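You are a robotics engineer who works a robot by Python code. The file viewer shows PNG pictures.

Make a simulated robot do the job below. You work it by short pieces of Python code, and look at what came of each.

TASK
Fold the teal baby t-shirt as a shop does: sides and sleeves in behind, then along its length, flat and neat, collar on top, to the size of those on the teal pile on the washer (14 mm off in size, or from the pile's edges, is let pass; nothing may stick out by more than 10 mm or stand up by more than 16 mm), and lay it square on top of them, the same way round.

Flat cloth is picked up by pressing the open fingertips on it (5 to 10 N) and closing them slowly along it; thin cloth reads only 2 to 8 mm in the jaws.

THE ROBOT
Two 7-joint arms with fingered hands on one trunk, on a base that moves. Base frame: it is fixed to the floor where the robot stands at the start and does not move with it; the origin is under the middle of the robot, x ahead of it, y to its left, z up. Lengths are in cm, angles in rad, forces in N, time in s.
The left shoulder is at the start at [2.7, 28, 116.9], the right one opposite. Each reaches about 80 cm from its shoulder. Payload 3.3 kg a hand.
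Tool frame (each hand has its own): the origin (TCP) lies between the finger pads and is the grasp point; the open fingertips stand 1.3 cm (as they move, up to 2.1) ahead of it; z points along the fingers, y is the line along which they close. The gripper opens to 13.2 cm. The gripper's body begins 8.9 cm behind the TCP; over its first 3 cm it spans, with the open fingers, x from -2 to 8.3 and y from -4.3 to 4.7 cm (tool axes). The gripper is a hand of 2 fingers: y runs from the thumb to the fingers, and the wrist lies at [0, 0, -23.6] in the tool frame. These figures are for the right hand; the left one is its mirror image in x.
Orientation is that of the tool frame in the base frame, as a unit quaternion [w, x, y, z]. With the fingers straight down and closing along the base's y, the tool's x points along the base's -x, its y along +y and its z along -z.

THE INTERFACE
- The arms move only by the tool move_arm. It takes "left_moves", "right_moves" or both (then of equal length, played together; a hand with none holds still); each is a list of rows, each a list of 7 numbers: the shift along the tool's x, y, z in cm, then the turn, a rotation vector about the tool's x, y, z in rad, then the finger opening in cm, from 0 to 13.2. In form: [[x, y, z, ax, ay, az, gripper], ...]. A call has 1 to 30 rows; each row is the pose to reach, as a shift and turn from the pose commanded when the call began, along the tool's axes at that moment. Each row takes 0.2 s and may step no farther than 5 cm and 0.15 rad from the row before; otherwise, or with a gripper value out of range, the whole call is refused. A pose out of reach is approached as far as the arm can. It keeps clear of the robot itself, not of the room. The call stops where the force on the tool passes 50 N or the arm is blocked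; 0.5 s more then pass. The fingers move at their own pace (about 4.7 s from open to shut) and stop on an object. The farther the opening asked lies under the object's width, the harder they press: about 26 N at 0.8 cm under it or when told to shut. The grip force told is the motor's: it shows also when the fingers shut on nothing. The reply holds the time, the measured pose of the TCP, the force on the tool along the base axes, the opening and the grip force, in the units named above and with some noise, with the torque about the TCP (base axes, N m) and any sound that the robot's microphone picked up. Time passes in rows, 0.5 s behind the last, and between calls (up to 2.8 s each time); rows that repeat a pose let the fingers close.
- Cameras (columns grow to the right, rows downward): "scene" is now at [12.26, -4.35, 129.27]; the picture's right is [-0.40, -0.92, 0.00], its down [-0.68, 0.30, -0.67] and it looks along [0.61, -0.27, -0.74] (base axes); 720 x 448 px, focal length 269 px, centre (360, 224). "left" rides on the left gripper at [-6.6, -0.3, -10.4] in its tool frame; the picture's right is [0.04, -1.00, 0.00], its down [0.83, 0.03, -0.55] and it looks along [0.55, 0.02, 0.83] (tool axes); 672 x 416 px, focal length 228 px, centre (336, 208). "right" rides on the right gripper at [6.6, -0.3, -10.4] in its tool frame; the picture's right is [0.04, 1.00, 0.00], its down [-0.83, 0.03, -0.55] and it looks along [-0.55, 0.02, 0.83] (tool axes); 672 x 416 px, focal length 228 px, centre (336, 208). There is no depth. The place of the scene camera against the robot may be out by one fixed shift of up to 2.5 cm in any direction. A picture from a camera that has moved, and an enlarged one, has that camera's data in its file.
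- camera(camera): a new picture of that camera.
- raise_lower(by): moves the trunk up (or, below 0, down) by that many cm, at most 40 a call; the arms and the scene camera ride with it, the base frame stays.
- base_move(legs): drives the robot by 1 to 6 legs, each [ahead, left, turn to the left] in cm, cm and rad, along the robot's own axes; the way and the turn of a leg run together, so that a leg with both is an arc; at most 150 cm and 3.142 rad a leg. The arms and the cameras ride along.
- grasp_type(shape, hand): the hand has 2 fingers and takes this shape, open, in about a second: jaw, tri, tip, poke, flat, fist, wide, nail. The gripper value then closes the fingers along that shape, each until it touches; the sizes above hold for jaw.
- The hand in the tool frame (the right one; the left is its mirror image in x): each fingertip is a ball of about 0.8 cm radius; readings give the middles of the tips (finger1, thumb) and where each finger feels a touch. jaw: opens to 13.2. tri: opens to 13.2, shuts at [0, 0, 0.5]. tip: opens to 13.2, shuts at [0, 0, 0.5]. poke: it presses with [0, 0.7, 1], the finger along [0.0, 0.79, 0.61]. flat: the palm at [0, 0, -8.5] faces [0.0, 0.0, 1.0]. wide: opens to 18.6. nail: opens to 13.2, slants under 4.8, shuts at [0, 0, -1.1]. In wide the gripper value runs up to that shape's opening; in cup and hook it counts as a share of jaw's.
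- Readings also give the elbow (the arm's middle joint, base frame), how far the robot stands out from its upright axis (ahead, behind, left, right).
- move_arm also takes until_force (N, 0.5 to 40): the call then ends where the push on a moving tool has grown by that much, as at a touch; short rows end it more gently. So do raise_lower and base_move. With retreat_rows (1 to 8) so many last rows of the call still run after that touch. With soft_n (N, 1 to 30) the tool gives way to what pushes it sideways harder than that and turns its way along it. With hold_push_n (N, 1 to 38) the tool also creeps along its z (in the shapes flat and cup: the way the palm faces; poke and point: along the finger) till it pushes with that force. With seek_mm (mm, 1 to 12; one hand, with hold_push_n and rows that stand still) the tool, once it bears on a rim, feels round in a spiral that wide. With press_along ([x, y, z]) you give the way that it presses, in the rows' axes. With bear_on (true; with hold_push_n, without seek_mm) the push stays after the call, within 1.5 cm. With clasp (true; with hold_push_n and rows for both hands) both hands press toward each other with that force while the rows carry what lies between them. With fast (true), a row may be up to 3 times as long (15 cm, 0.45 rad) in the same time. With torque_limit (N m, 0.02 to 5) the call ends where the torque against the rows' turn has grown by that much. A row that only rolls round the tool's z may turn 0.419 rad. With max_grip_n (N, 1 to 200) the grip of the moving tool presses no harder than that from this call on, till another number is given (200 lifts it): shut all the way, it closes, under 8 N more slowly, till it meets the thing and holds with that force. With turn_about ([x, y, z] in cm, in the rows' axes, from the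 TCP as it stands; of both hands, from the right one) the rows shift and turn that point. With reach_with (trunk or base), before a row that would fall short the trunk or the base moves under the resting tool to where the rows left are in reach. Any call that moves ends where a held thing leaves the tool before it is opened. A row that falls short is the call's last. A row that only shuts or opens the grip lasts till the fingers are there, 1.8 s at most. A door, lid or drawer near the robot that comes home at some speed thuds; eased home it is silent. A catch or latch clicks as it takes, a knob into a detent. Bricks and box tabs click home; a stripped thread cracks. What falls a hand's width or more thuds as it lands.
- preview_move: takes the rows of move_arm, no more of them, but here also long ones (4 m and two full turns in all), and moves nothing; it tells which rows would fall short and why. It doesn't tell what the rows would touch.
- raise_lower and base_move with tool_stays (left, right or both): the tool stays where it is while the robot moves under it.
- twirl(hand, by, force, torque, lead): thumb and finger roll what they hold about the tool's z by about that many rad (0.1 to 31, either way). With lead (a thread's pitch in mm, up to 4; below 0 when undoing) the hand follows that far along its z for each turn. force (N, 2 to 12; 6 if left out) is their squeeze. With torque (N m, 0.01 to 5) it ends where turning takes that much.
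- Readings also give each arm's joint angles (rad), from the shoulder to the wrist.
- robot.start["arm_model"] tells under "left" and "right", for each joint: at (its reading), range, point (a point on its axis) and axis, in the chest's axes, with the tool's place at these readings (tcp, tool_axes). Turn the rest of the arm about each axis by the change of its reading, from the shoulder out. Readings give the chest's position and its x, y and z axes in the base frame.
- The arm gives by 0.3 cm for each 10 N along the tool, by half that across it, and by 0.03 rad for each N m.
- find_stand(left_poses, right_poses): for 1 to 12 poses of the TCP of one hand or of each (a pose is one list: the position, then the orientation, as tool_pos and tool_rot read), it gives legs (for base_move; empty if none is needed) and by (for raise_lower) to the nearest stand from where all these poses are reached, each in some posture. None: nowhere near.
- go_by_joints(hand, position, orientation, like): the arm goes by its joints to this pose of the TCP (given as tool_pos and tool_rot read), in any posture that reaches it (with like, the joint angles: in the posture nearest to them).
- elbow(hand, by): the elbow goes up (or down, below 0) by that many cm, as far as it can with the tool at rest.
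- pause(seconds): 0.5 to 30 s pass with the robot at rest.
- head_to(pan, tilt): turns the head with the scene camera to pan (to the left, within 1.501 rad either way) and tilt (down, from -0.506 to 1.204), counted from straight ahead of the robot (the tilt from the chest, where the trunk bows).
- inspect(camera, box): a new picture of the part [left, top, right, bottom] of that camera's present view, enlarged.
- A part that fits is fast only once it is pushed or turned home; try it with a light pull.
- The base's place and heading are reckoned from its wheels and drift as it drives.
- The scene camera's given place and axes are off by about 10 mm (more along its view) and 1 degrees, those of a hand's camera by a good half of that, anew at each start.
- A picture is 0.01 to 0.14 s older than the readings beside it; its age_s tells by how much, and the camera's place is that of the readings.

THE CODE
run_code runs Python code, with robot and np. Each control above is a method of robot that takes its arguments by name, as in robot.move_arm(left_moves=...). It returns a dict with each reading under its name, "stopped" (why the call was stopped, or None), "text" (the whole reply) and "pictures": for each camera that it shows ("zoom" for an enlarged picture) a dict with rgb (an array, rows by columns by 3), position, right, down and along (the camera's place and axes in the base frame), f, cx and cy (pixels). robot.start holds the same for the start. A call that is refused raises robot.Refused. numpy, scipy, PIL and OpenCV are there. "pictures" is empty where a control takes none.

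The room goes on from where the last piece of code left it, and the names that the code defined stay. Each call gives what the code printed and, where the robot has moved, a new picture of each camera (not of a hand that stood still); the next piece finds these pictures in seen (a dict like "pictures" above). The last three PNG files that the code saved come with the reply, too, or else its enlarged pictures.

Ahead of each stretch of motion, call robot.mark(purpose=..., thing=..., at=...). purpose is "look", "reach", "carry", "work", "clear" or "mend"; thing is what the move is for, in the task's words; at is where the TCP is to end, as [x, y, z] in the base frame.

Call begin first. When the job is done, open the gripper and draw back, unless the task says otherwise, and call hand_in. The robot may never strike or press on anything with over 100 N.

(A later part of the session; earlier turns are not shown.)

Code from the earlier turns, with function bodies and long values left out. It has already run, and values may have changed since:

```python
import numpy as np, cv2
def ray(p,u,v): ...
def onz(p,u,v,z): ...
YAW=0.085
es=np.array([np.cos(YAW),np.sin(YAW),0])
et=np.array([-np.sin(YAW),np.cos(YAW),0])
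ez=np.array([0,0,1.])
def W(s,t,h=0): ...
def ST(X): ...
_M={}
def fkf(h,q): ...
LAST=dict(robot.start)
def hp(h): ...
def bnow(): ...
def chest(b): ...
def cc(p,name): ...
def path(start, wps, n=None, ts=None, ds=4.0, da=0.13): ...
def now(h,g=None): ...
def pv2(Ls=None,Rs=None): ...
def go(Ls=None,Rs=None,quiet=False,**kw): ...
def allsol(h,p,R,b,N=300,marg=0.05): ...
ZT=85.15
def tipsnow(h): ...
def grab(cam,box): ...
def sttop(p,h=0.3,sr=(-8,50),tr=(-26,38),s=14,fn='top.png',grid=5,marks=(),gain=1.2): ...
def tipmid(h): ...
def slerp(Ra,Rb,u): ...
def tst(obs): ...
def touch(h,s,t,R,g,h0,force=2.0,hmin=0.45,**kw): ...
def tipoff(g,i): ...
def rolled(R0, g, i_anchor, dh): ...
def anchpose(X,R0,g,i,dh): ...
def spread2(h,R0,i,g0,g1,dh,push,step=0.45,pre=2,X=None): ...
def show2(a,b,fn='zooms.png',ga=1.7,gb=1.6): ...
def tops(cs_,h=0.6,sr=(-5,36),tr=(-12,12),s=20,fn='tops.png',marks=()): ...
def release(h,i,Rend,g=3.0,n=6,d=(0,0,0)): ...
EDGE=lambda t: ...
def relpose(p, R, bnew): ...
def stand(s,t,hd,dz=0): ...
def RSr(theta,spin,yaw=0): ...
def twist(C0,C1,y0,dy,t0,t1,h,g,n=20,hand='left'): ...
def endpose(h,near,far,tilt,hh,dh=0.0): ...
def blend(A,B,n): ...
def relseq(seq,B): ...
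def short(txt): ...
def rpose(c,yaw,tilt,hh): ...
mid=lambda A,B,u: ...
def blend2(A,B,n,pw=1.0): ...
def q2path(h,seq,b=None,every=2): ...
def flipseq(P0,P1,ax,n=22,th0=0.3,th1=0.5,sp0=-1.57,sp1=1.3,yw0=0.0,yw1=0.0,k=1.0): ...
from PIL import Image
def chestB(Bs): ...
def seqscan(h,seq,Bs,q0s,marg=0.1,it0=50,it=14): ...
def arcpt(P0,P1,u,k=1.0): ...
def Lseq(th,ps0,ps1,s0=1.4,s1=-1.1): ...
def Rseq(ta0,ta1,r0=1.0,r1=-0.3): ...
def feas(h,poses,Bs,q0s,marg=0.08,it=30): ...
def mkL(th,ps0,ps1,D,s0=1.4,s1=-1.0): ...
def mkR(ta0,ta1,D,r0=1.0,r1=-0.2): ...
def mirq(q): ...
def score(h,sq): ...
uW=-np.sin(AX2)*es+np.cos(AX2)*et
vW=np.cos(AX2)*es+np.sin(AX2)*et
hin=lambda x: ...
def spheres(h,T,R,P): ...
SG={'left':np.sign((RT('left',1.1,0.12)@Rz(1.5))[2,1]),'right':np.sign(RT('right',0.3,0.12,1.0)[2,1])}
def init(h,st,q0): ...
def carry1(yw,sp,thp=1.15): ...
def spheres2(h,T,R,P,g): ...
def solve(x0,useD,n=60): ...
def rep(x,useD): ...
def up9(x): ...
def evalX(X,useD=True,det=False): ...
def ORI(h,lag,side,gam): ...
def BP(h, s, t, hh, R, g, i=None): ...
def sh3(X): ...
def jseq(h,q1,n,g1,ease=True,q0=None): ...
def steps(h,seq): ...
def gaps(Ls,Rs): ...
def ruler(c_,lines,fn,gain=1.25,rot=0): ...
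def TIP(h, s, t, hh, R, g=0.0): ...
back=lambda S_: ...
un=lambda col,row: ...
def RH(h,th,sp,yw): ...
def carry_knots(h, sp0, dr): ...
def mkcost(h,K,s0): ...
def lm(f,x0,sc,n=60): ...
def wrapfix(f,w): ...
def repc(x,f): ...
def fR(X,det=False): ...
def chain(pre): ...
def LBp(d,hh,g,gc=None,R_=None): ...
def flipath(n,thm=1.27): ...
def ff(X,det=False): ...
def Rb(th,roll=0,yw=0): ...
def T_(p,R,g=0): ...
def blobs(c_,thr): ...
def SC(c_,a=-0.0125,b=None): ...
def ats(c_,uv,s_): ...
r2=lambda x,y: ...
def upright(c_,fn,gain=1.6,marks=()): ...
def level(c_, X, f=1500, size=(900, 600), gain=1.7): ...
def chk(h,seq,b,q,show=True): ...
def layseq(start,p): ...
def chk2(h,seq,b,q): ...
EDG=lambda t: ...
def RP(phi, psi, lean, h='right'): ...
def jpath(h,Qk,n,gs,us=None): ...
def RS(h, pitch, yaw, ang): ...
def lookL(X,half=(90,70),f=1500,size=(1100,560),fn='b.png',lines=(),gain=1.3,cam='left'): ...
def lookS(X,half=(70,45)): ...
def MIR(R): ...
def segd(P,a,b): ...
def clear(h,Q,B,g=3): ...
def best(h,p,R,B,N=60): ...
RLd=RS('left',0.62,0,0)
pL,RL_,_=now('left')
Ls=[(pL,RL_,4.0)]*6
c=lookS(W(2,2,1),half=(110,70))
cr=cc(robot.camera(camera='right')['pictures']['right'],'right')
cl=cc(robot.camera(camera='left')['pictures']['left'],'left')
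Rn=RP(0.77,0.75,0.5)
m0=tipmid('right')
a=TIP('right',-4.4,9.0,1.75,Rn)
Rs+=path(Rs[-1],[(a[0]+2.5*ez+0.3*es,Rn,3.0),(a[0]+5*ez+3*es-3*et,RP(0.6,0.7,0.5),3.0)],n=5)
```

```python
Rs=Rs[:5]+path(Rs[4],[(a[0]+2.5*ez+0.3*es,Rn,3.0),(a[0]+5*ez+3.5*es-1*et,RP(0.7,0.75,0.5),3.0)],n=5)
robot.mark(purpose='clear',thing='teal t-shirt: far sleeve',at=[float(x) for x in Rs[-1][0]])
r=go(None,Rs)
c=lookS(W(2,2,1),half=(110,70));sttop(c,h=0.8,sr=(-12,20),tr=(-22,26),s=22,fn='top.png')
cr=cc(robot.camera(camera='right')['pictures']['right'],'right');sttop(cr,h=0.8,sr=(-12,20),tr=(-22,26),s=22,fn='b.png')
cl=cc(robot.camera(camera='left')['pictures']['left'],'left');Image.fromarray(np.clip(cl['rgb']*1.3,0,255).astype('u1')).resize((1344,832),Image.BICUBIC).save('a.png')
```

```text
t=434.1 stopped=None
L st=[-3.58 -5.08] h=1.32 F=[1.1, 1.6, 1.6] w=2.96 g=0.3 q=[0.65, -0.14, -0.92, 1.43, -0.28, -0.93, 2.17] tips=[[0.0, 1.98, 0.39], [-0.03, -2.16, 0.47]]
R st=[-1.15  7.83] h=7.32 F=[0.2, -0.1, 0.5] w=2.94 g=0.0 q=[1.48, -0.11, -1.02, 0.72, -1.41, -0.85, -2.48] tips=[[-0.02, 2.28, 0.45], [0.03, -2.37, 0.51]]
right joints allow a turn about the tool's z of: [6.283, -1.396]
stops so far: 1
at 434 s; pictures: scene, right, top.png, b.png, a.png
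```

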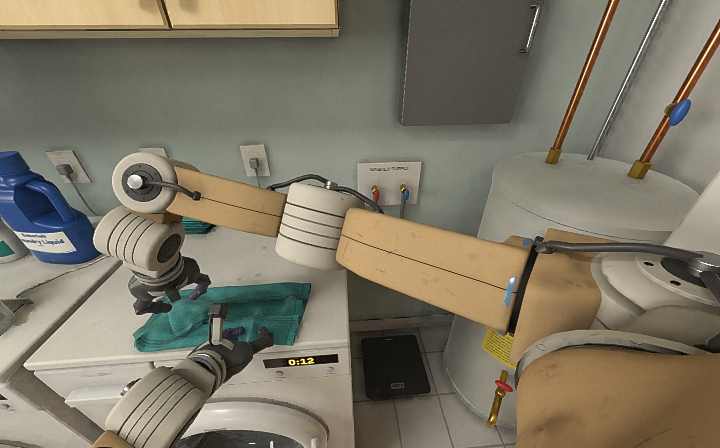

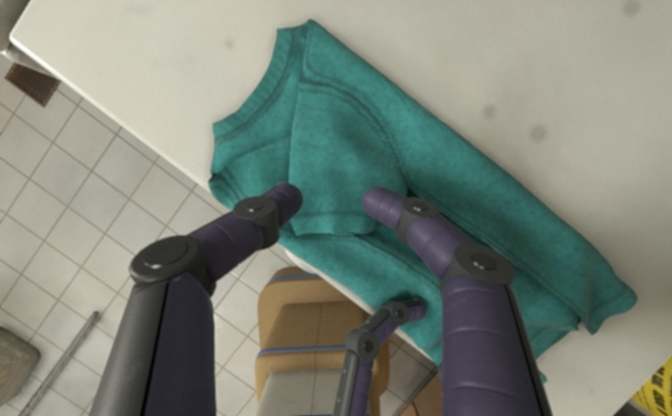

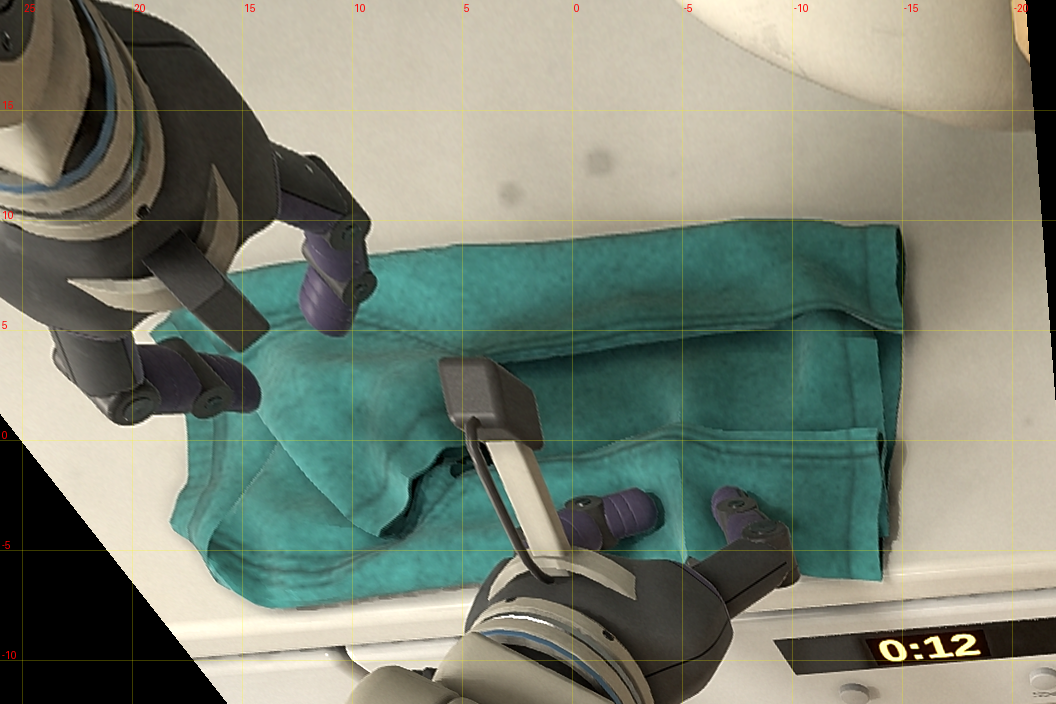

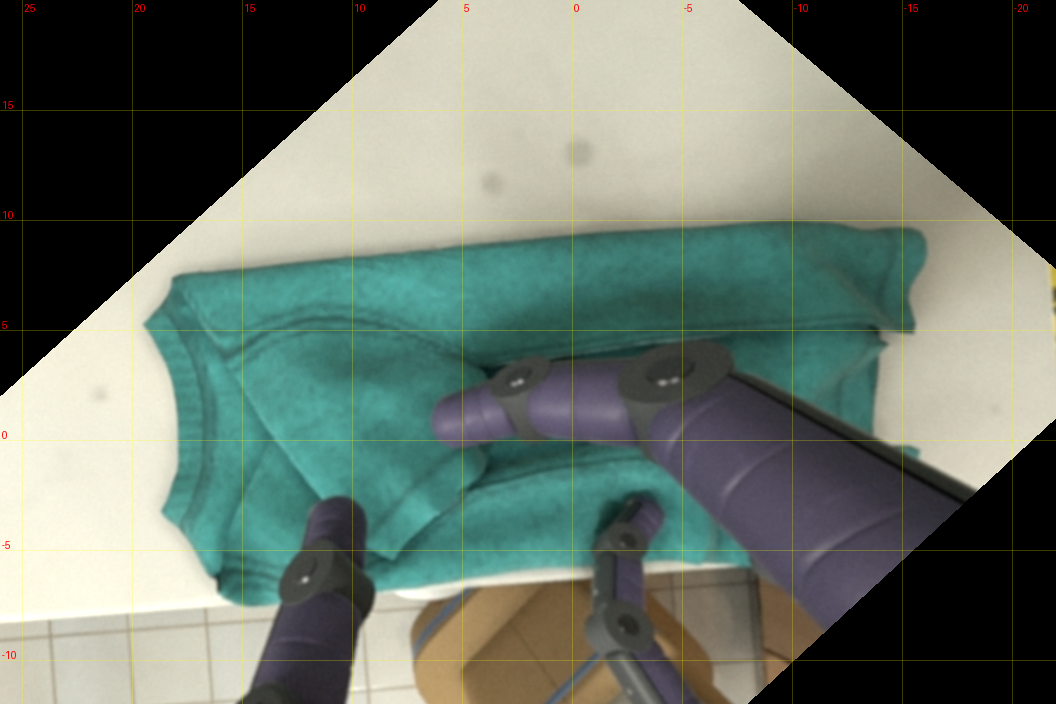

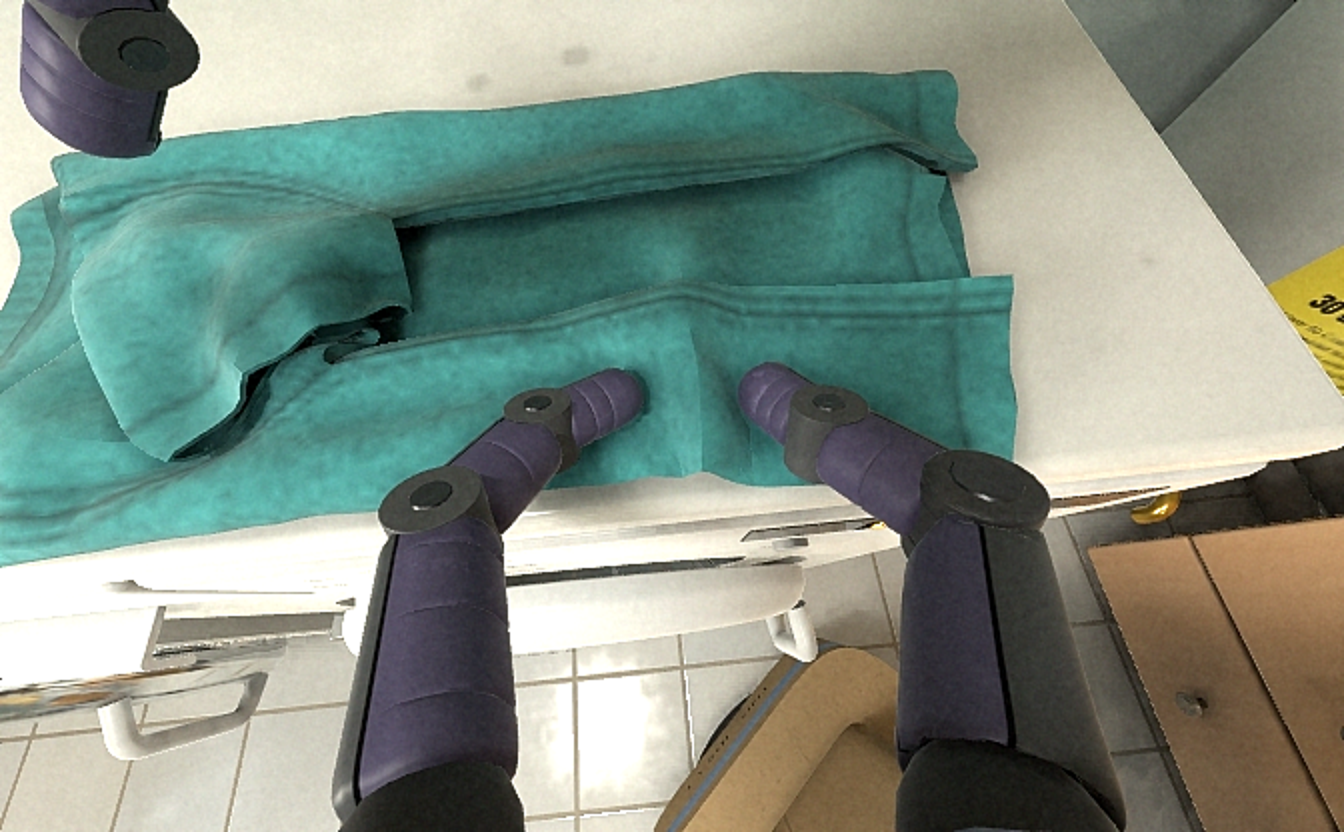

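```python
import types
fs=[(n,f.__code__.co_filename,f.__code__.co_firstlineno) for n,f in list(globals().items()) if isinstance(f,types.FunctionType) and f.__globals__ is globals()]
print(' '.join('%s@%s'%(n,fn) for n,fn,l in fs))
```

```text
ray@code2 onz@code2 proj@code2 tri@code2 q2R@code4 R2q@code4 corr@code5 resid@code6 cc@code21 topview@code7 Rdown@code8 pose@code8 fk@code9 rows_to@code9 W@code11 ST@code11 Rz@code11 Ry@code11 Rx@code11 RT@code11 rodr@code11 fkf@code11 chest@code17 logR@code11 ik@code11 base_at@code11 best@code228 bfk@code12 bik@code12 reach@code12 base_u@code12 mintilt@code12 oktilts@code13 onplane@code14 ikb@code15 upd@code16 hp@code16 leg_to@code16 bnow@code17 jpath@code213 pv@code18 mir@code18 Rr_@code18 SC@code168 tipsof@code20 reg@code20 camfix@code20 run_ba@code20 path@code21 now@code21 mkrows@code21 pv2@code21 g3@code21 brief@code22 go@code22 allsol@code24 dev@code27 TP@code33 tipsnow@code34 overlay@code34 outline@code34 pinch@code36 grab@code37 sttop@code37 tipmid@code39 arc@code39 shiftseq@code42 slerp@code43 tipseq@code43 tst@code49 touch@code50 spread@code50 tipoff@code54 rolled@code54 anchpose@code54 spread2@code55 show2@code64 tops@code77 release@code78 EDGE@code81 RS@code217 relpose@code81 stand@code81 RSr@code82 twist@code84 tops2@code88 endpose@code89 blend@code89 relseq@code90 short@code91 rpose@code91 mid@code93 blend2@code95 q2path@code97 flipseq@code100 f@code11 chestB@code105 seqscan@code105 arcpt@code105 Lseq@code105 Rseq@code105 feas@code106 mkL@code107 mkR@code107 mirq@code107 score@code107 hin@code108 spheres@code108 evalX@code113 solve@code111 rep@code111 init@code108 carry1@code110 spheres2@code111 up9@code111 _ev@code111 ORI@code115 BP@code115 sh3@code115 jseq@code115 steps@code115 gaps@code115 ruler@code117 TIP@code130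 back@code130 un@code140 RH@code141 carry_knots@code141 mkcost@code141 lm@code141 wrapfix@code142 repc@code142 f0@code141 fR@code143 chain@code148 LBp@code150 flipath@code152 ff@code153 Rb@code159 T_@code159 blobs@code162 _SC@code159 ats@code169 r2@code178 upright@code180 level@code180 chk@code191 layseq@code193 chk2@code193 EDG@code201 RP@code207 lookL@code220 lookS@code220 MIR@code228 segd@code228 clear@code228
at 434 s; pictures: none, as the robot has not moved
```

```python
def show(c_,fn,gain=1.4,w=1000,rot=0):
    im=np.rot90(np.clip(c_['rgb']*gain,0,255).astype('u1'),rot);Image.fromarray(im).resize((w,int(w*im.shape[0]/im.shape[1])),Image.BICUBIC).save(fn);return c_['rgb'].shape
def up(c_,w=1000):
    k=w/c_['rgb'].shape[1];d=dict(c_);d['rgb']=cv2.resize(c_['rgb'],(w,int(round(k*c_['rgb'].shape[0]))),interpolation=cv2.INTER_CUBIC);d['f']=c_['f']*k;d['cx']=c_['cx']*k;d['cy']=c_['cy']*k;return d
zL=up(grab('left',[380,20,520,150]));ruler(zL,[],'a.png',1.4)
zR=up(grab('right',[500,220,660,390]));ruler(zR,[],'b.png',1.4)
zS=up(lookS(W(4,-11,1),(36,34)));ruler(zS,[],'c.png',1.4)
print(sh3(zL['position']),sh3(zR['position']),sh3(zS['position']),uW@et,vW@es,YAW,SG)
```

```text
[-8.43 -4.85 12.7 ] [-0.41  8.27 18.82] [-36.24 -27.5   47.39] 0.991561893714788 0.991561893714788 0.085 {'left': np.float64(1.0), 'right': np.float64(-1.0)}
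at 434 s; pictures: a.png, b.png, c.png
```

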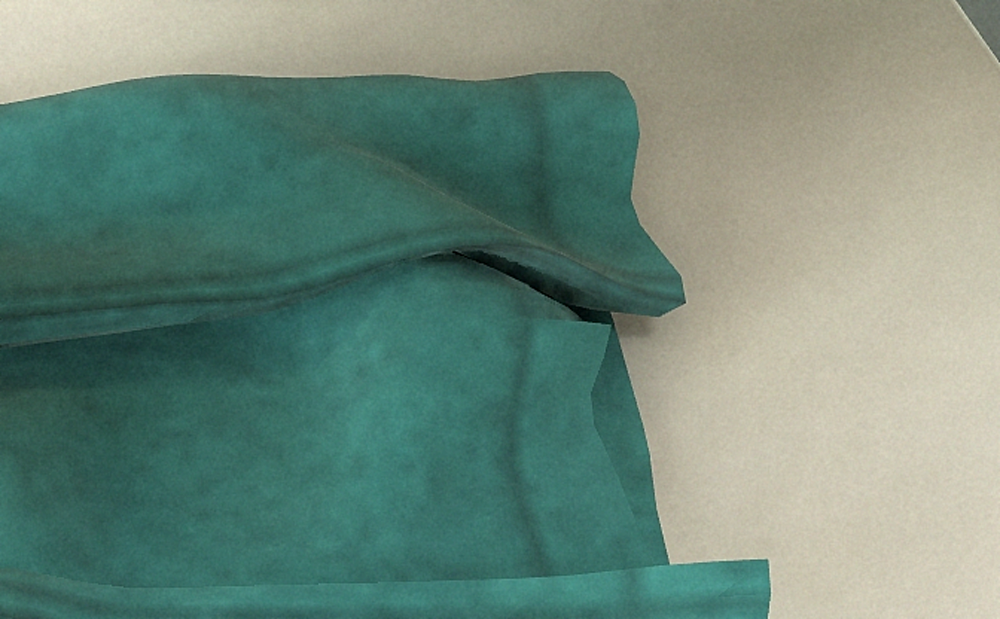

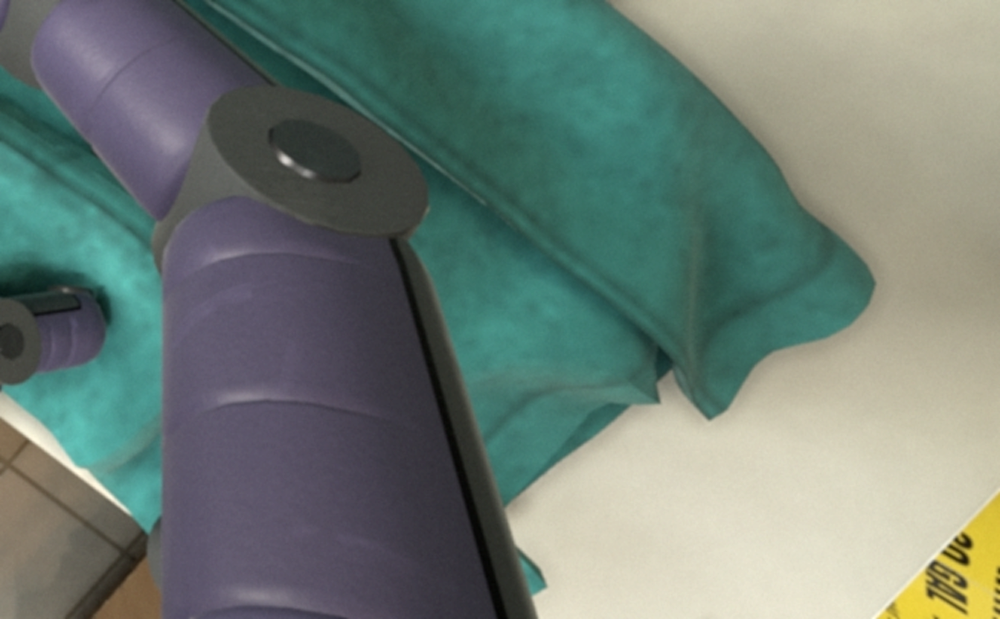

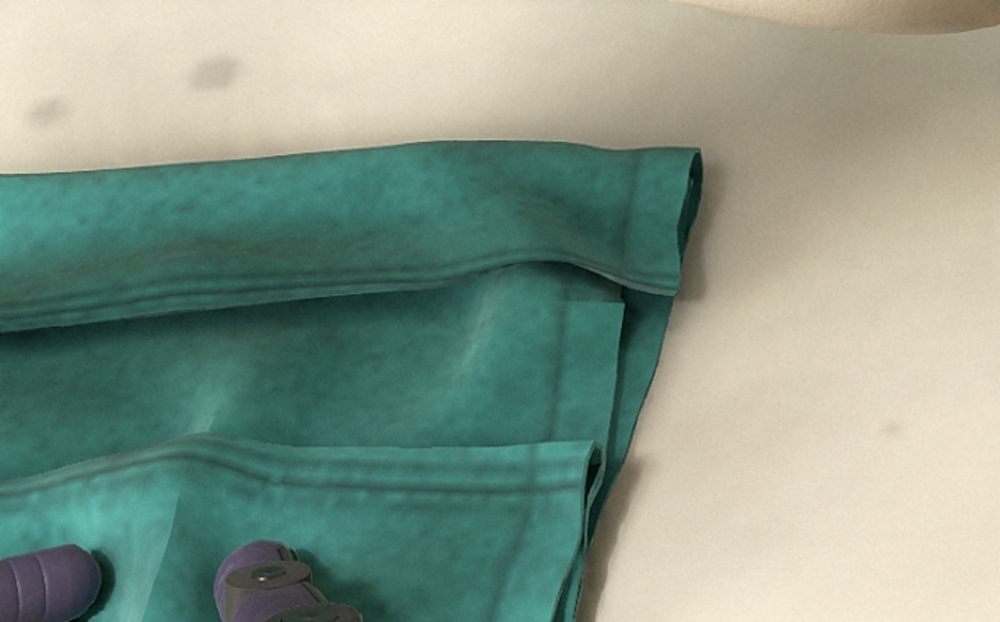

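```python
for nm,a,b,c_ in [('flap corner',(686,300),(712,418),(679,290)),('inner kink',(611,324),(659,403),(623,303)),('far fold corner',(612,72),(873,283),(700,149)),('near flap corner',(768,560),(545,588),(592,441)),('buckle',(490,245),(660,340),(555,260))]:
    print(nm,*tst([(zL,*a),(zR,*b),(zS,*c_)]),tst([(zL,*a),(zR,*b)])[0],tst([(zS,*c_),(zR,*b)])[0],tst([(zS,*c_),(zL,*a)])[0])
print(ST(W(0,0)+uW),ST(W(0,0)+vW))
```

```text
flap corner [  4.8  -15.18   1.12] [0.08 0.04 0.06] [  4.83 -15.19   1.14] [  4.8  -15.17   1.06] [  4.74 -15.18   1.19]
inner kink [  4.25 -13.92   1.26] [0.09 0.07 0.03] [  4.24 -13.9    1.29] [  4.24 -13.92   1.19] [  4.22 -13.94   1.32]
far fold corner [  9.14 -15.01   1.48] [0.11 0.07 0.05] [  9.12 -14.96   1.53] [  9.15 -15.01   1.39] [  9.08 -15.02   1.56]
near flap corner [ -0.45 -14.2    2.08] [0.07 0.07 0.03] [ -0.48 -14.09   2.17] [ -0.47 -14.2    2.05] [ -0.41 -14.22   2.08]
buckle [  5.08 -12.17   1.84] [0.12 0.09 0.04] [  5.06 -12.11   1.91] [  5.08 -12.17   1.76] [  5.06 -12.2    1.92]
[-0.12963414  0.99156189] [0.99156189 0.12963414]
at 434 s; pictures: none, as the robot has not moved
```

```python
def OR2(h,lag,side,gam,yw=0.0):
    u_=np.cos(yw)*et-np.sin(yw)*es;v_=np.cos(yw)*es+np.sin(yw)*et
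    ys=(np.sin(lag)*u_+np.cos(lag)*ez)*np.cos(side)+v_*np.sin(side);dv=np.cos(lag)*u_-np.sin(lag)*ez
    z=np.cos(gam)*dv+np.sin(gam)*v_;n=np.cross(dv,v_);z=z-n*(z@ys)/(n@ys);z/=np.linalg.norm(z);y=SG[h]*ys
    return np.c_[np.cross(y,z),y,z]
Re=OR2('right',0.78,0.22,0.45,0.1)
print(np.round(np.c_[es,et,ez].T@Re,2))
p=BP('right',-1.2,-13.5,1.3,Re,2.6)[0]
Qs,Es=allsol('right',p,Re,bnow(),N=100);dj,dt,db=clear('right',Qs,bnow())
for q,e,a_,b_ in list(zip(Qs,Es,dt,db))[::6]: print(q.round(2),sh3(e),a_.round(1),b_.round(1))
print(_M['right'][5].round(2).T)
```

```text
[[ 0.92 -0.15  0.37]
 [-0.36 -0.7   0.61]
 [ 0.17 -0.69 -0.7 ]]
[ 0.1  -0.03 -0.23  2.28  0.53 -1.55  2.37] [-23.68 -42.24   3.39] 7.0 0.8
[ 0.22  0.19 -0.51  2.26  1.05 -1.58  2.21] [-17.49 -44.07   4.36] 4.0 4.9
[ 0.3   0.29 -0.66  2.26  1.28 -1.59  2.16] [-14.48 -44.35   5.44] 2.1 6.6
[ 0.9   0.76 -0.93  2.25 -1.42 -0.99 -1.02] [  0.   -46.61  18.91] 7.0 13.2
[ 0.9   0.76 -0.93  2.25 -1.42 -0.99 -1.02] [  0.   -46.61  18.91] 7.0 13.2
[ 1.13  0.84 -1.26  2.26 -1.22 -0.96 -0.97] [  1.77 -46.69  23.17] 7.0 13.2
[ 1.41  0.85 -1.64  2.27 -1.01 -0.94 -0.92] [  2.89 -45.84  28.02] 7.0 13.2
[ 1.93  0.65 -2.38  2.28 -0.56 -0.9  -0.78] [  2.05 -41.01  38.07] 7.0 13.2
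[[-1.15 -0.4  -2.57  0.03 -1.47 -2.01 -3.  ]
 [ 2.97  2.57  2.57  2.51  1.47  2.01  3.  ]]
at 434 s; pictures: none, as the robot has not moved
```

```python
def TPm(p,R,g=0): return (W(*p)-R@np.array([0,0,0.5]),R,g)
LK=[TPm((-7.1,-13.6,1.2),OR2('left',0.1,0.25,1.75)),TPm((-7.0,-12,7.6),OR2('left',0.42,0.2,1.75)),TPm((-7.0,-9,10),OR2('left',0.85,0.13,1.73)),TPm((-7,-3,13.5),OR2('left',1.45,0.06,1.72))]
RK=[TPm((5.6,-13.6,3),OR2('right',0.76,0.22,0.5)),TPm((5.7,-12,6),OR2('right',0.8,0.15,0.52)),TPm((5.9,-9,10),OR2('right',0.92,0.05,0.55)),TPm((6,-3,13.5),OR2('right',1.12,-0.04,0.57))]
LK2=[TPm((-7,9,14.5),OR2('left',1.75,0.03,1.64)),TPm((-6.9,12,10),OR2('left',2.05,0,1.62)),TPm((-6.8,15,6),OR2('left',2.42,-0.08,1.6)),TPm((-6.8,16.3,2.8),OR2('left',2.65,-0.14,1.64))]
RK2=[TPm((6.1,9,14.5),OR2('right',1.25,-0.06,0.6)),TPm((6.2,12,10),OR2('right',1.45,-0.12,0.62)),TPm((6.3,15,6),OR2('right',1.72,-0.3,0.72)),TPm((6.4,16.5,3),OR2('right',1.98,-0.48,0.82))]
qR=np.array([1.13,0.84,-1.26,2.26,-1.22,-0.96,-0.97]);qL=np.array(LAST['left_joint angles'])
b0=bnow()
qL=chk2('left',path(now('left'),[LK[0]],n=10),b0,qL)[1][-1]
for h,K,q in (('left',LK,qL),('right',RK,qR)):
    E,Q=chk2(h,[K[0]]+path(K[0],K[1:],n=9),b0,q);print(h,E.round(1),Q[[0,4,-1]].round(2))
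    for (bs,bt,hd) in [(-48.5,-17,0.878),(-47,-15,0.878),(-47,-15,0.95)]:
        B=stand(bs,bt,hd,b0[3]);K2=LK2 if h=='left' else RK2
        E2,Q2=chk2(h,[K2[0]]*2+path(K2[0],K2[1:],n=9),B,Q[-1]);print('  ',bs,bt,hd,E2.round(1),Q2[-1].round(2))
```

```text
left [0. 0. 0. 0. 0. 0. 0. 0. 0. 0.] [[ 0.97  0.05 -1.9   1.52  0.47 -0.51  1.13]
 [ 0.91  0.18 -1.7   1.63  0.48 -0.32  1.55]
 [ 0.77  0.23 -1.46  1.64  0.5  -0.2   2.13]]
   -48.5 -17 0.878 [0. 0. 0. 0. 0. 0. 0. 0. 0. 0. 0.] [ 0.38  0.05 -0.85  1.45  0.11 -0.21  2.92]
   -47 -15 0.878 [0. 0. 0. 0. 0. 0. 0. 0. 0. 0. 0.] [ 0.35  0.09 -0.93  1.54  0.2  -0.25  2.92]
   -47 -15 0.95 [0. 0. 0. 0. 0. 0. 0. 0. 0. 0. 0.] [ 0.39  0.02 -0.94  1.45  0.14 -0.21  2.92]
right [0. 0. 0. 0. 0. 0. 0. 0. 0. 0.] [[ 1.1   0.94 -1.21  2.15 -1.07 -0.96 -1.12]
 [ 1.6   0.72 -1.55  2.08 -1.38 -0.79 -0.8 ]
 [ 1.89  0.36 -1.75  1.65 -1.39 -0.46 -0.98]]
   -48.5 -17 0.878 [0.  0.  0.  0.  0.  0.  0.  0.  0.3 0.8 1.1] [ 1.5  -0.32 -1.6   0.3  -1.19 -0.76 -2.5 ]
   -47 -15 0.878 [0. 0. 0. 0. 0. 0. 0. 0. 0. 0. 0.] [ 1.57 -0.32 -1.94  0.5  -1.34 -0.46 -2.14]
   -47 -15 0.95 [0. 0. 0. 0. 0. 0. 0. 0. 0. 0. 0.] [ 1.77 -0.28 -2.43  0.92 -1.23 -0.03 -1.67]
at 434 s; pictures: none, as the robot has not moved
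```

```python
Re=OR2('right',0.78,0.2,0.35,0.1)
R0_=hp('right')[1]
Rs=path(now('right',3.0),[T_((7,5,11),slerp(R0_,Re,0.15),3.0),T_((11,-6,11),slerp(R0_,Re,0.5),3.0),T_((6,-16,7),slerp(R0_,Re,0.9),2.8),BP('right',-0.9,-17.6,1.9,Re,2.6)],n=20)
RLa=RS('left',0.68,0,0)
Ls=[now('left',3.0)]*1+path(now('left',3.0),[T_((-2.8,-4.8,3.0),RLd,3.0),T_((0.5,-2.5,3.4),RLa,3.0),T_((1.9,-1.2,2.0),RLa,3.0)],n=19,ts=[3,12,19])
gp=gaps(Ls,Rs);print(gp,steps('right',Rs),steps('left',Ls),short(pv2(Ls,Rs)))
Q=q2path('right',Rs);print(Q[::3].round(2),Q[-1].round(2),[x.round(1) for x in clear('right',Q,bnow())[1:]])
```

```text
(array([ 4.8,  5.5,  6.1,  6.6,  6.8,  7. ,  7.3,  7.9,  8.7,  9.6, 10. ,
       10.4, 10.7, 10.6, 10.4, 10.2,  9.6,  8.9,  8.2,  7.9]), {'left': array([0.1, 1. , 1.7, 2.1, 2.2, 2.2, 2.3, 2.4, 2.4, 2.4, 2.5, 2.5, 2.5,
       2.4, 2.3, 2.1, 1.9, 1.7, 1.4, 1.1]), 'right': array([7.2, 8.3, 9.2, 9.7, 9.7, 9.5, 9.4, 9.3, 9.2, 9.1, 8.9, 8.3, 7.6,
       6.8, 5.9, 4.9, 4.1, 3.1, 2. , 0.9])}) (np.float64(2.56), np.float64(0.069)) (np.float64(0.84), np.float64(0.007)) every row is in reach
[[ 1.51 -0.08 -1.01  0.67 -1.36 -0.81 -2.55]
 [ 1.54  0.06 -0.94  0.69 -1.39 -0.75 -2.56]
 [ 1.48  0.32 -0.98  1.03 -1.44 -0.62 -2.28]
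 [ 1.41  0.63 -1.    1.45 -1.44 -0.48 -1.97]
 [ 1.23  0.87 -0.87  1.83 -1.4  -0.45 -1.69]
 [ 0.99  1.07 -0.8   2.12 -1.22 -0.49 -1.49]
 [ 0.84  1.08 -0.84  2.3  -1.1  -0.67 -1.34]] [ 0.8   1.05 -0.86  2.35 -1.09 -0.77 -1.29] [array([14.8, 15.9, 16.9, 17.4, 17.4, 17.3, 17.2, 17.1, 17. , 16.9, 16.6,
       16. , 15.2, 14.2, 13.2, 12.2, 11.2, 10.1,  9. ,  7.8]), array([ 6.4,  7. ,  7.6,  8.3,  9.1, 10.1, 11.5, 12.7, 13.8, 14.6, 15.3,
       15.9, 16.5, 16.9, 17.3, 17.5, 17.6, 17.5, 17.4, 15.2])]
at 434 s; pictures: scene
```

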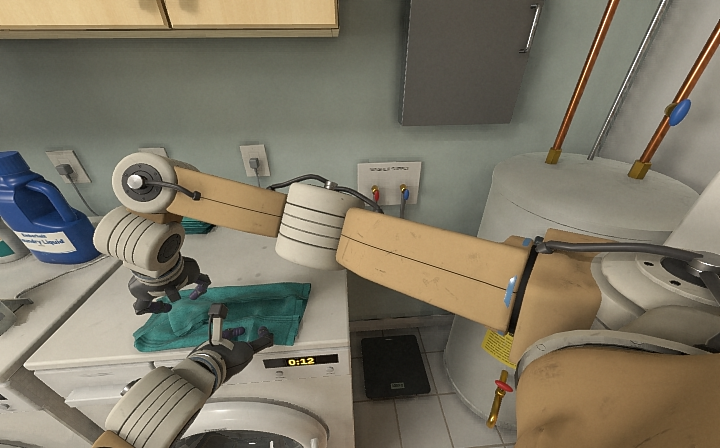

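```python
fs=SC(cc(robot.camera(camera='scene')['pictures']['scene'],'scene'))
for uv in [(443,360),(455,395),(480,425),(505,440)]: print(uv,sh3(onz(fs,*uv,0.0)))
for z in (90,100,110):
    print(z,[sh3(onz(fs,*uv,z))[:2].tolist() for uv in [(493,165),(510,190),(560,215),(552,160),(640,178),(698,215)]])
Rs=path(now('right',3.0),[T_((5.5,3,10),slerp(R0_,Re,0.2),3.0),T_((7.5,-7,9.5),slerp(R0_,Re,0.55),3.0),T_((3.5,-16,6),slerp(R0_,Re,0.92),2.8),BP('right',-0.9,-17.6,1.9,Re,2.6)],n=16)
Ls=path(now('left',3.0),[T_((-2.9,-4.9,3.0),RLd,3.0),T_((0.3,-2.7,3.4),RLa,3.0),T_((1.9,-1.2,2.0),RLa,3.0)],n=16,ts=[3,11,16])
gp=gaps(Ls,Rs);print(gp[0],steps('right',Rs),steps('left',Ls),short(pv2(Ls,Rs)))
Q=q2path('right',Rs);c_,Cx_=chest(bnow());print([sh3(c_+Cx_@fkf('right',q)[2][3]).tolist() for q in Q[::5]])
```

```text
(443, 360) [ 40.8  -67.34 -85.15]
(455, 395) [ 24.35 -68.66 -85.15]
(480, 425) [ 12.7  -75.72 -85.15]
(505, 440) [  7.56 -83.85 -85.15]
90 [[75.41, -83.64], [50.84, -79.68], [33.52, -86.69], [80.85, -112.09], [60.25, -133.34], [32.94, -126.99]]
100 [[49.16, -70.44], [30.37, -67.41], [17.12, -72.78], [53.32, -92.2], [37.57, -108.46], [16.68, -103.6]]
110 [[22.91, -57.24], [9.9, -55.14], [0.72, -58.86], [25.79, -72.32], [14.88, -83.57], [0.41, -80.21]]
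[3.7 4.  4.4 4.4 4.4 4.8 5.5 6.5 7.1 7.9 8.  8.1 8.4 8.5 8.1 7.9] (np.float64(2.8), np.float64(0.077)) (np.float64(0.84), np.float64(0.007)) every row is in reach
[[-8.11, -23.64, 30.29], [0.32, -34.18, 30.11], [2.56, -47.9, 26.24], [0.39, -54.76, 22.67]]
at 434 s; pictures: scene
```

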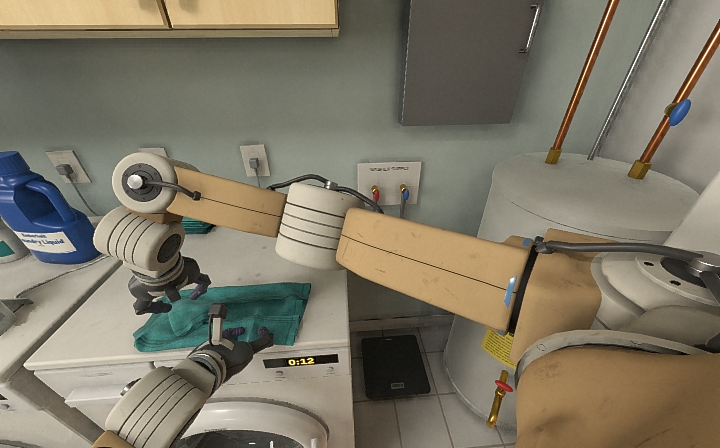

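```python
robot.mark(purpose='reach',thing='teal t-shirt: hem corner of the near flap',at=[float(x) for x in Rs[-1][0]])
r=go(Ls,Rs)
print([sh3(x) for x in tipsnow('right')],[sh3(x) for x in tipsnow('left')])
zR=up(grab('right',[200,40,470,300]));ruler(zR,[[X] for X in tipsnow('right')],'a.png',1.5)
zS=up(lookS(W(0,-11,1),(46,40)));ruler(zS,[[X] for X in tipsnow('right')],'c.png',1.4)
cl=cc(robot.camera(camera='left')['pictures']['left'],'left');zL=up(cl,1344);ruler(zL,[[X] for X in tipsnow('right')],'b.png',1.3)
```

```text
t=438.4 stopped=None
L st=[ 1.51 -1.19] h=2.10 F=[1.8, 1.3, -1.6] w=2.94 g=0.0 q=[0.95, -0.23, -0.91, 1.01, -0.49, -0.76, 2.39] tips=[[0.02, 2.29, 0.49], [-0.02, -2.31, 0.49]]
R st=[ -0.82 -16.41] h=3.62 F=[0.1, -0.2, 0.4] w=2.60 g=0.0 q=[1.17, 1.12, -1.34, 2.38, -0.9, -0.77, -1.23] tips=[[-0.03, 2.12, 0.53], [0.0, -2.08, 0.59]]
left joints allow a turn about the tool's z of: [3.316, 0.0]
right joints allow a turn about the tool's z of: [4.189, -1.745]
stops so far: 1
[array([ -0.97, -17.56,   1.76]), array([ -0.38, -14.57,   4.65])] [array([1.88, 1.1 , 1.77]), array([ 1.91, -3.5 ,  1.81])]
at 438 s; pictures: scene, right, left, a.png, c.png, b.png
```

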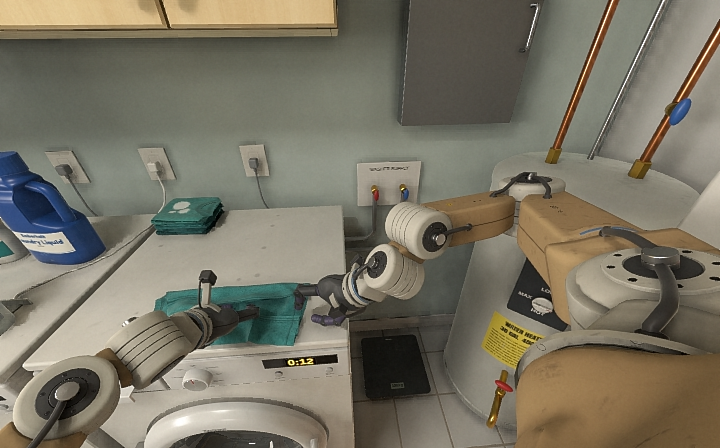

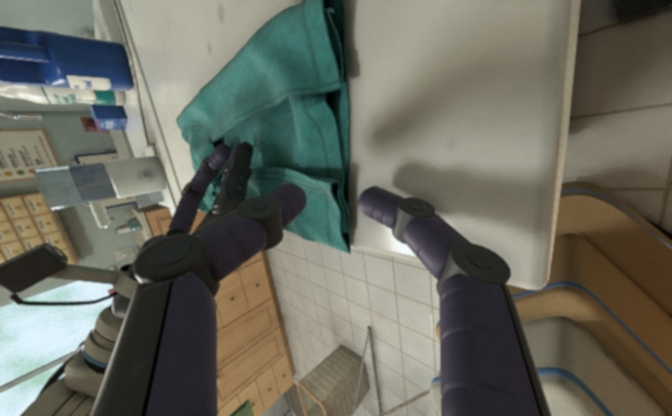

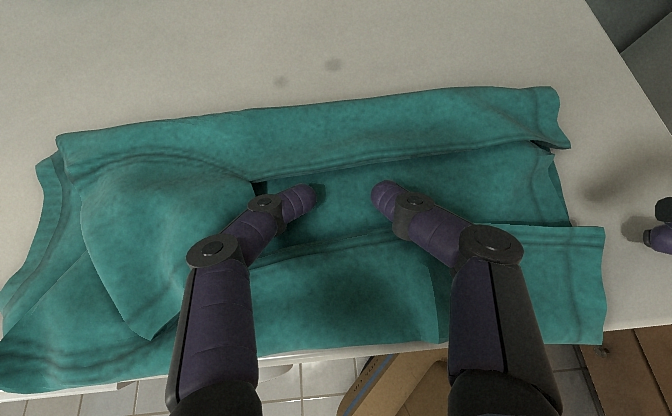

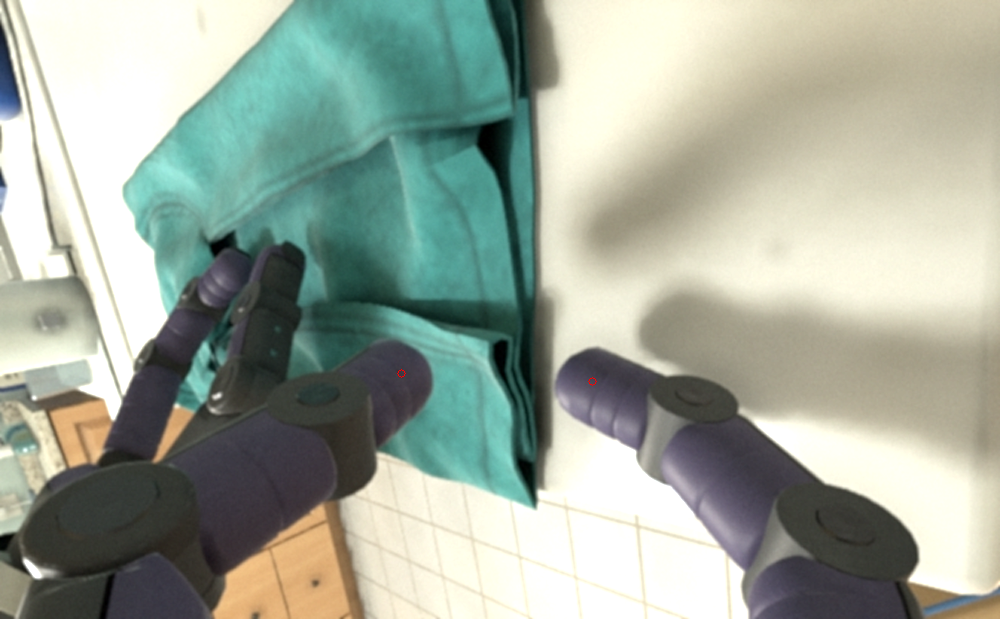

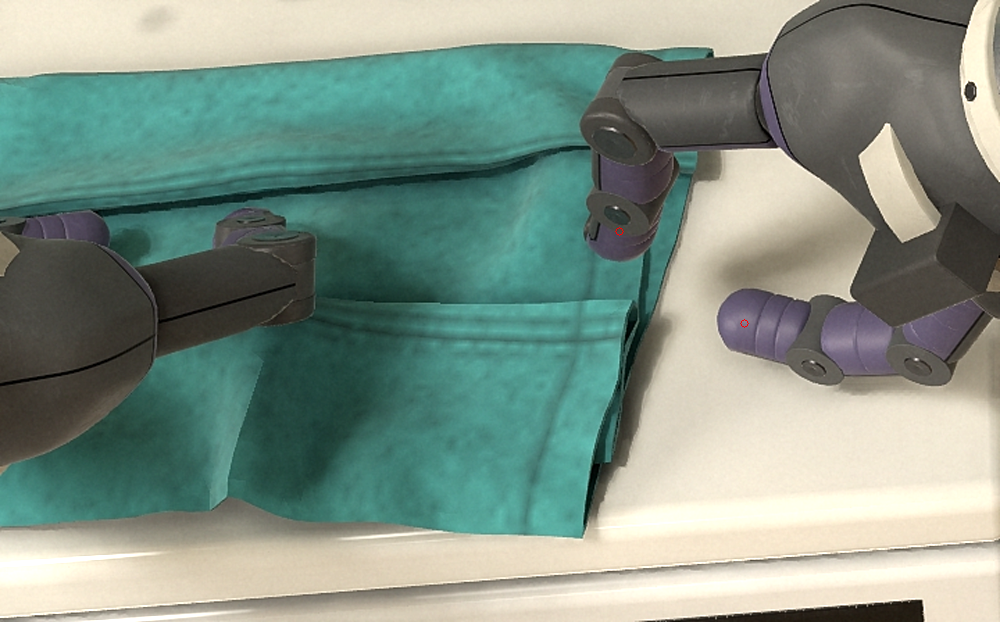

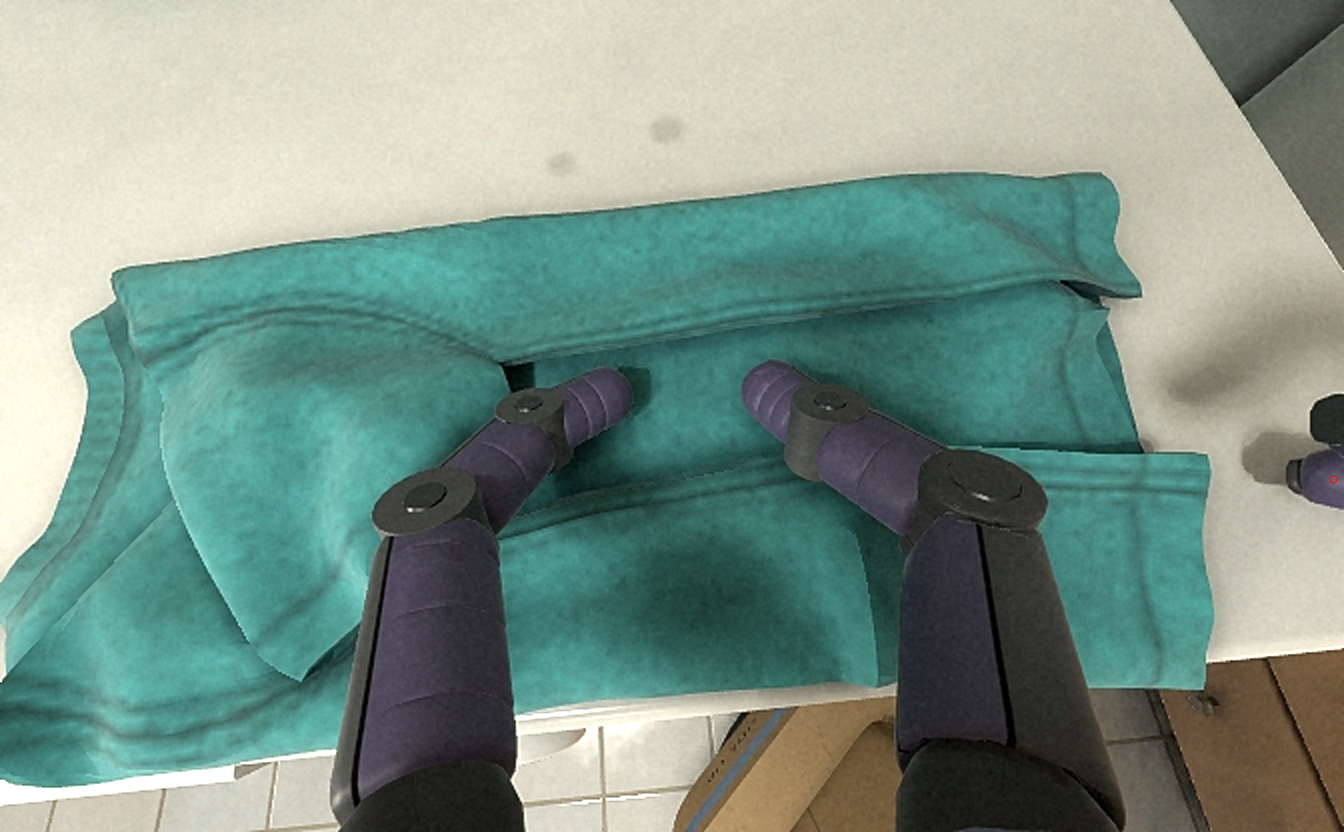

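```python
zR=up(grab('right',[300,130,390,270]),620);ruler(zR,[],'a.png',1.5)
zS=up(lookS(W(-2,-14,1),(16,20)),700);ruler(zS,[],'c.png',1.5)
zL=up(grab('left',[530,130,640,360]),450);ruler(zL,[],'b.png',1.4)
print(sh3(zR['position']),sh3(zL['position']),zR['rgb'].shape,zS['rgb'].shape,zL['rgb'].shape)
```

```text
[  2.38 -24.39  11.23] [-2.53 -1.   13.78] (384, 620, 3) (436, 700, 3) (279, 450, 3)
at 438 s; pictures: a.png, c.png, b.png
```

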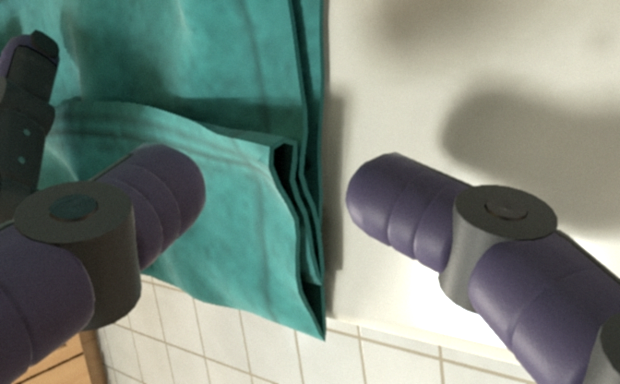

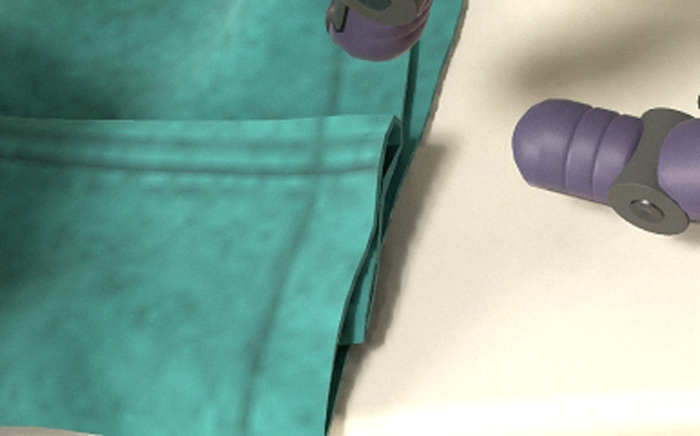

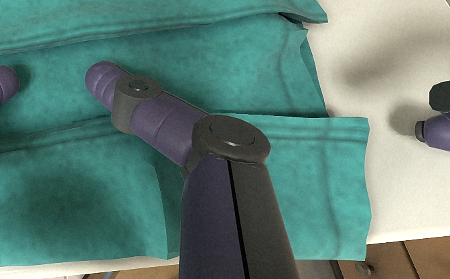

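```python
print('seam top',tst([(zR,273,146),(zS,392,115),(zL,368,118)]),tst([(zR,273,146),(zS,392,115)]))
print('seam bot',tst([(zR,296,143),(zS,402,121)]))
print('inner fold',tst([(zR,321,285),(zS,363,343)]))
print('outer fold',tst([(zR,325,339),(zL,366,260)]))
# edges at t=-14.2 seen from the right camera
for nm,uv in [('flap lower ply',(294,170)),('flap lower ply2',(305,210)),('inner ply',(303,110)),('inner ply',(301,60)),('inner ply',(305,160)),('outer ply',(324,100)),('outer ply',(321,200))]:
    o,d=ray(zR,*uv);print(nm,[sh3(o+d*((t_-ST(o)[1])/(d@et))).tolist() for t_ in (-13.8,-14.2,-14.6)])
print([sh3(onz(zL,*uv,ZT+h_)).tolist() for uv in [(327,116),(316,70),(303,50),(306,30)] for h_ in (0.2,0.8)])
```

```text
seam top (array([ -0.29, -14.54,   1.86]), array([0.04, 0.06, 0.04])) (array([ -0.27, -14.49,   1.79]), array([0.02, 0.02]))
seam bot (array([ -0.22, -14.7 ,   1.42]), array([0.14, 0.14]))
inner fold (array([ -4.15, -14.5 ,   0.53]), array([0.05, 0.05]))
outer fold (array([ -5.97, -14.12,   0.22]), array([0.04, 0.04]))
flap lower ply [[-1.21, -13.8, 0.46], [-1.08, -14.2, 0.87], [-0.94, -14.6, 1.28]]
flap lower ply2 [[-2.33, -13.8, 0.2], [-2.15, -14.2, 0.62], [-1.97, -14.6, 1.03]]
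inner ply [[0.19, -13.8, -0.05], [0.27, -14.2, 0.38], [0.35, -14.6, 0.8]]
inner ply [[1.38, -13.8, -0.13], [1.42, -14.2, 0.3], [1.46, -14.6, 0.73]]
inner ply [[-1.06, -13.8, 0.04], [-0.93, -14.2, 0.46], [-0.8, -14.6, 0.88]]
outer ply [[0.31, -13.8, -0.86], [0.38, -14.2, -0.4], [0.46, -14.6, 0.05]]
outer ply [[-2.24, -13.8, -0.44], [-2.06, -14.2, 0.0], [-1.89, -14.6, 0.44]]
[[0.2, -14.6, 0.2], [0.08, -14.0, 0.8], [2.62, -14.84, 0.2], [2.39, -14.23, 0.8], [3.77, -14.53, 0.2], [3.49, -13.94, 0.8], [4.95, -15.05, 0.2], [4.62, -14.43, 0.8]]
at 438 s; pictures: none, as the robot has not moved
```

```python
wp=[(0.1,-16.4,1.9),(1.0,-15.1,1.8),(1.3,-14.2,1.45),(1.1,-13.9,1.2),(0.4,-13.85,1.18),(-0.3,-13.85,1.18),(-0.9,-13.85,1.25)]
Rs=[BP('right',s_,t_,h_,Re,2.6) for s_,t_,h_ in wp]
pL,RL_,_=now('left')
Ls=[(pL-0.3*ez,RL_,3.0),(pL-0.55*ez,RL_,3.0),(pL-0.72*ez,RL_,3.3),(pL-0.8*ez,RL_,3.6)]
gp=gaps(Ls+[Ls[-1]]*3,Rs);print(gp,short(pv2(None,Rs)))
robot.mark(purpose='reach',thing='teal t-shirt: hem corner of the near flap',at=[float(x) for x in Rs[-1][0]])
r=go(Ls,Rs)
print([sh3(x) for x in tipsnow('right')],[sh3(x) for x in tipsnow('left')])
zR=up(grab('right',[230,80,450,290]));ruler(zR,[],'a.png',1.5)
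zS=up(lookS(W(0,-11,1),(40,36)));ruler(zS,[],'c.png',1.4)
zL=up(grab('left',[430,70,672,360]));ruler(zL,[],'b.png',1.4)
```

```text
(array([6.8, 5.8, 4.9, 4.5, 4.2, 4. , 4. ]), {'left': array([0.6, 0.3, 0.2, 0.1, 0.1, 0.1, 0.1]), 'right': array([0.9, 0.8, 0.5, 0.2, 0.2, 0.2, 0.3])}) every row is in reach
t=440.2 stopped=None
L st=[ 1.55 -1.18] h=1.36 F=[1.7, 1.3, -1.8] w=3.55 g=0.0 q=[0.94, -0.23, -0.92, 0.99, -0.47, -0.74, 2.37] tips=[[-0.01, 2.63, 0.49], [0.03, -2.64, 0.58]]
R st=[ -0.71 -12.72] h=3.00 F=[0.1, 0.2, 0.3] w=2.60 g=0.1 q=[1.18, 0.98, -1.34, 2.26, -0.94, -0.8, -1.21] tips=[[-0.03, 2.12, 0.53], [0.0, -2.08, 0.59]]
left joints allow a turn about the tool's z of: [3.142, 0.0]
right joints allow a turn about the tool's z of: [4.189, -1.745]
stops so far: 1
[array([ -0.87, -13.86,   1.14]), array([ -0.28, -10.87,   4.03])] [array([1.93, 1.45, 1.06]), array([ 1.98, -3.82,  0.97])]
at 440 s; pictures: scene, right, left, a.png, c.png, b.png
```

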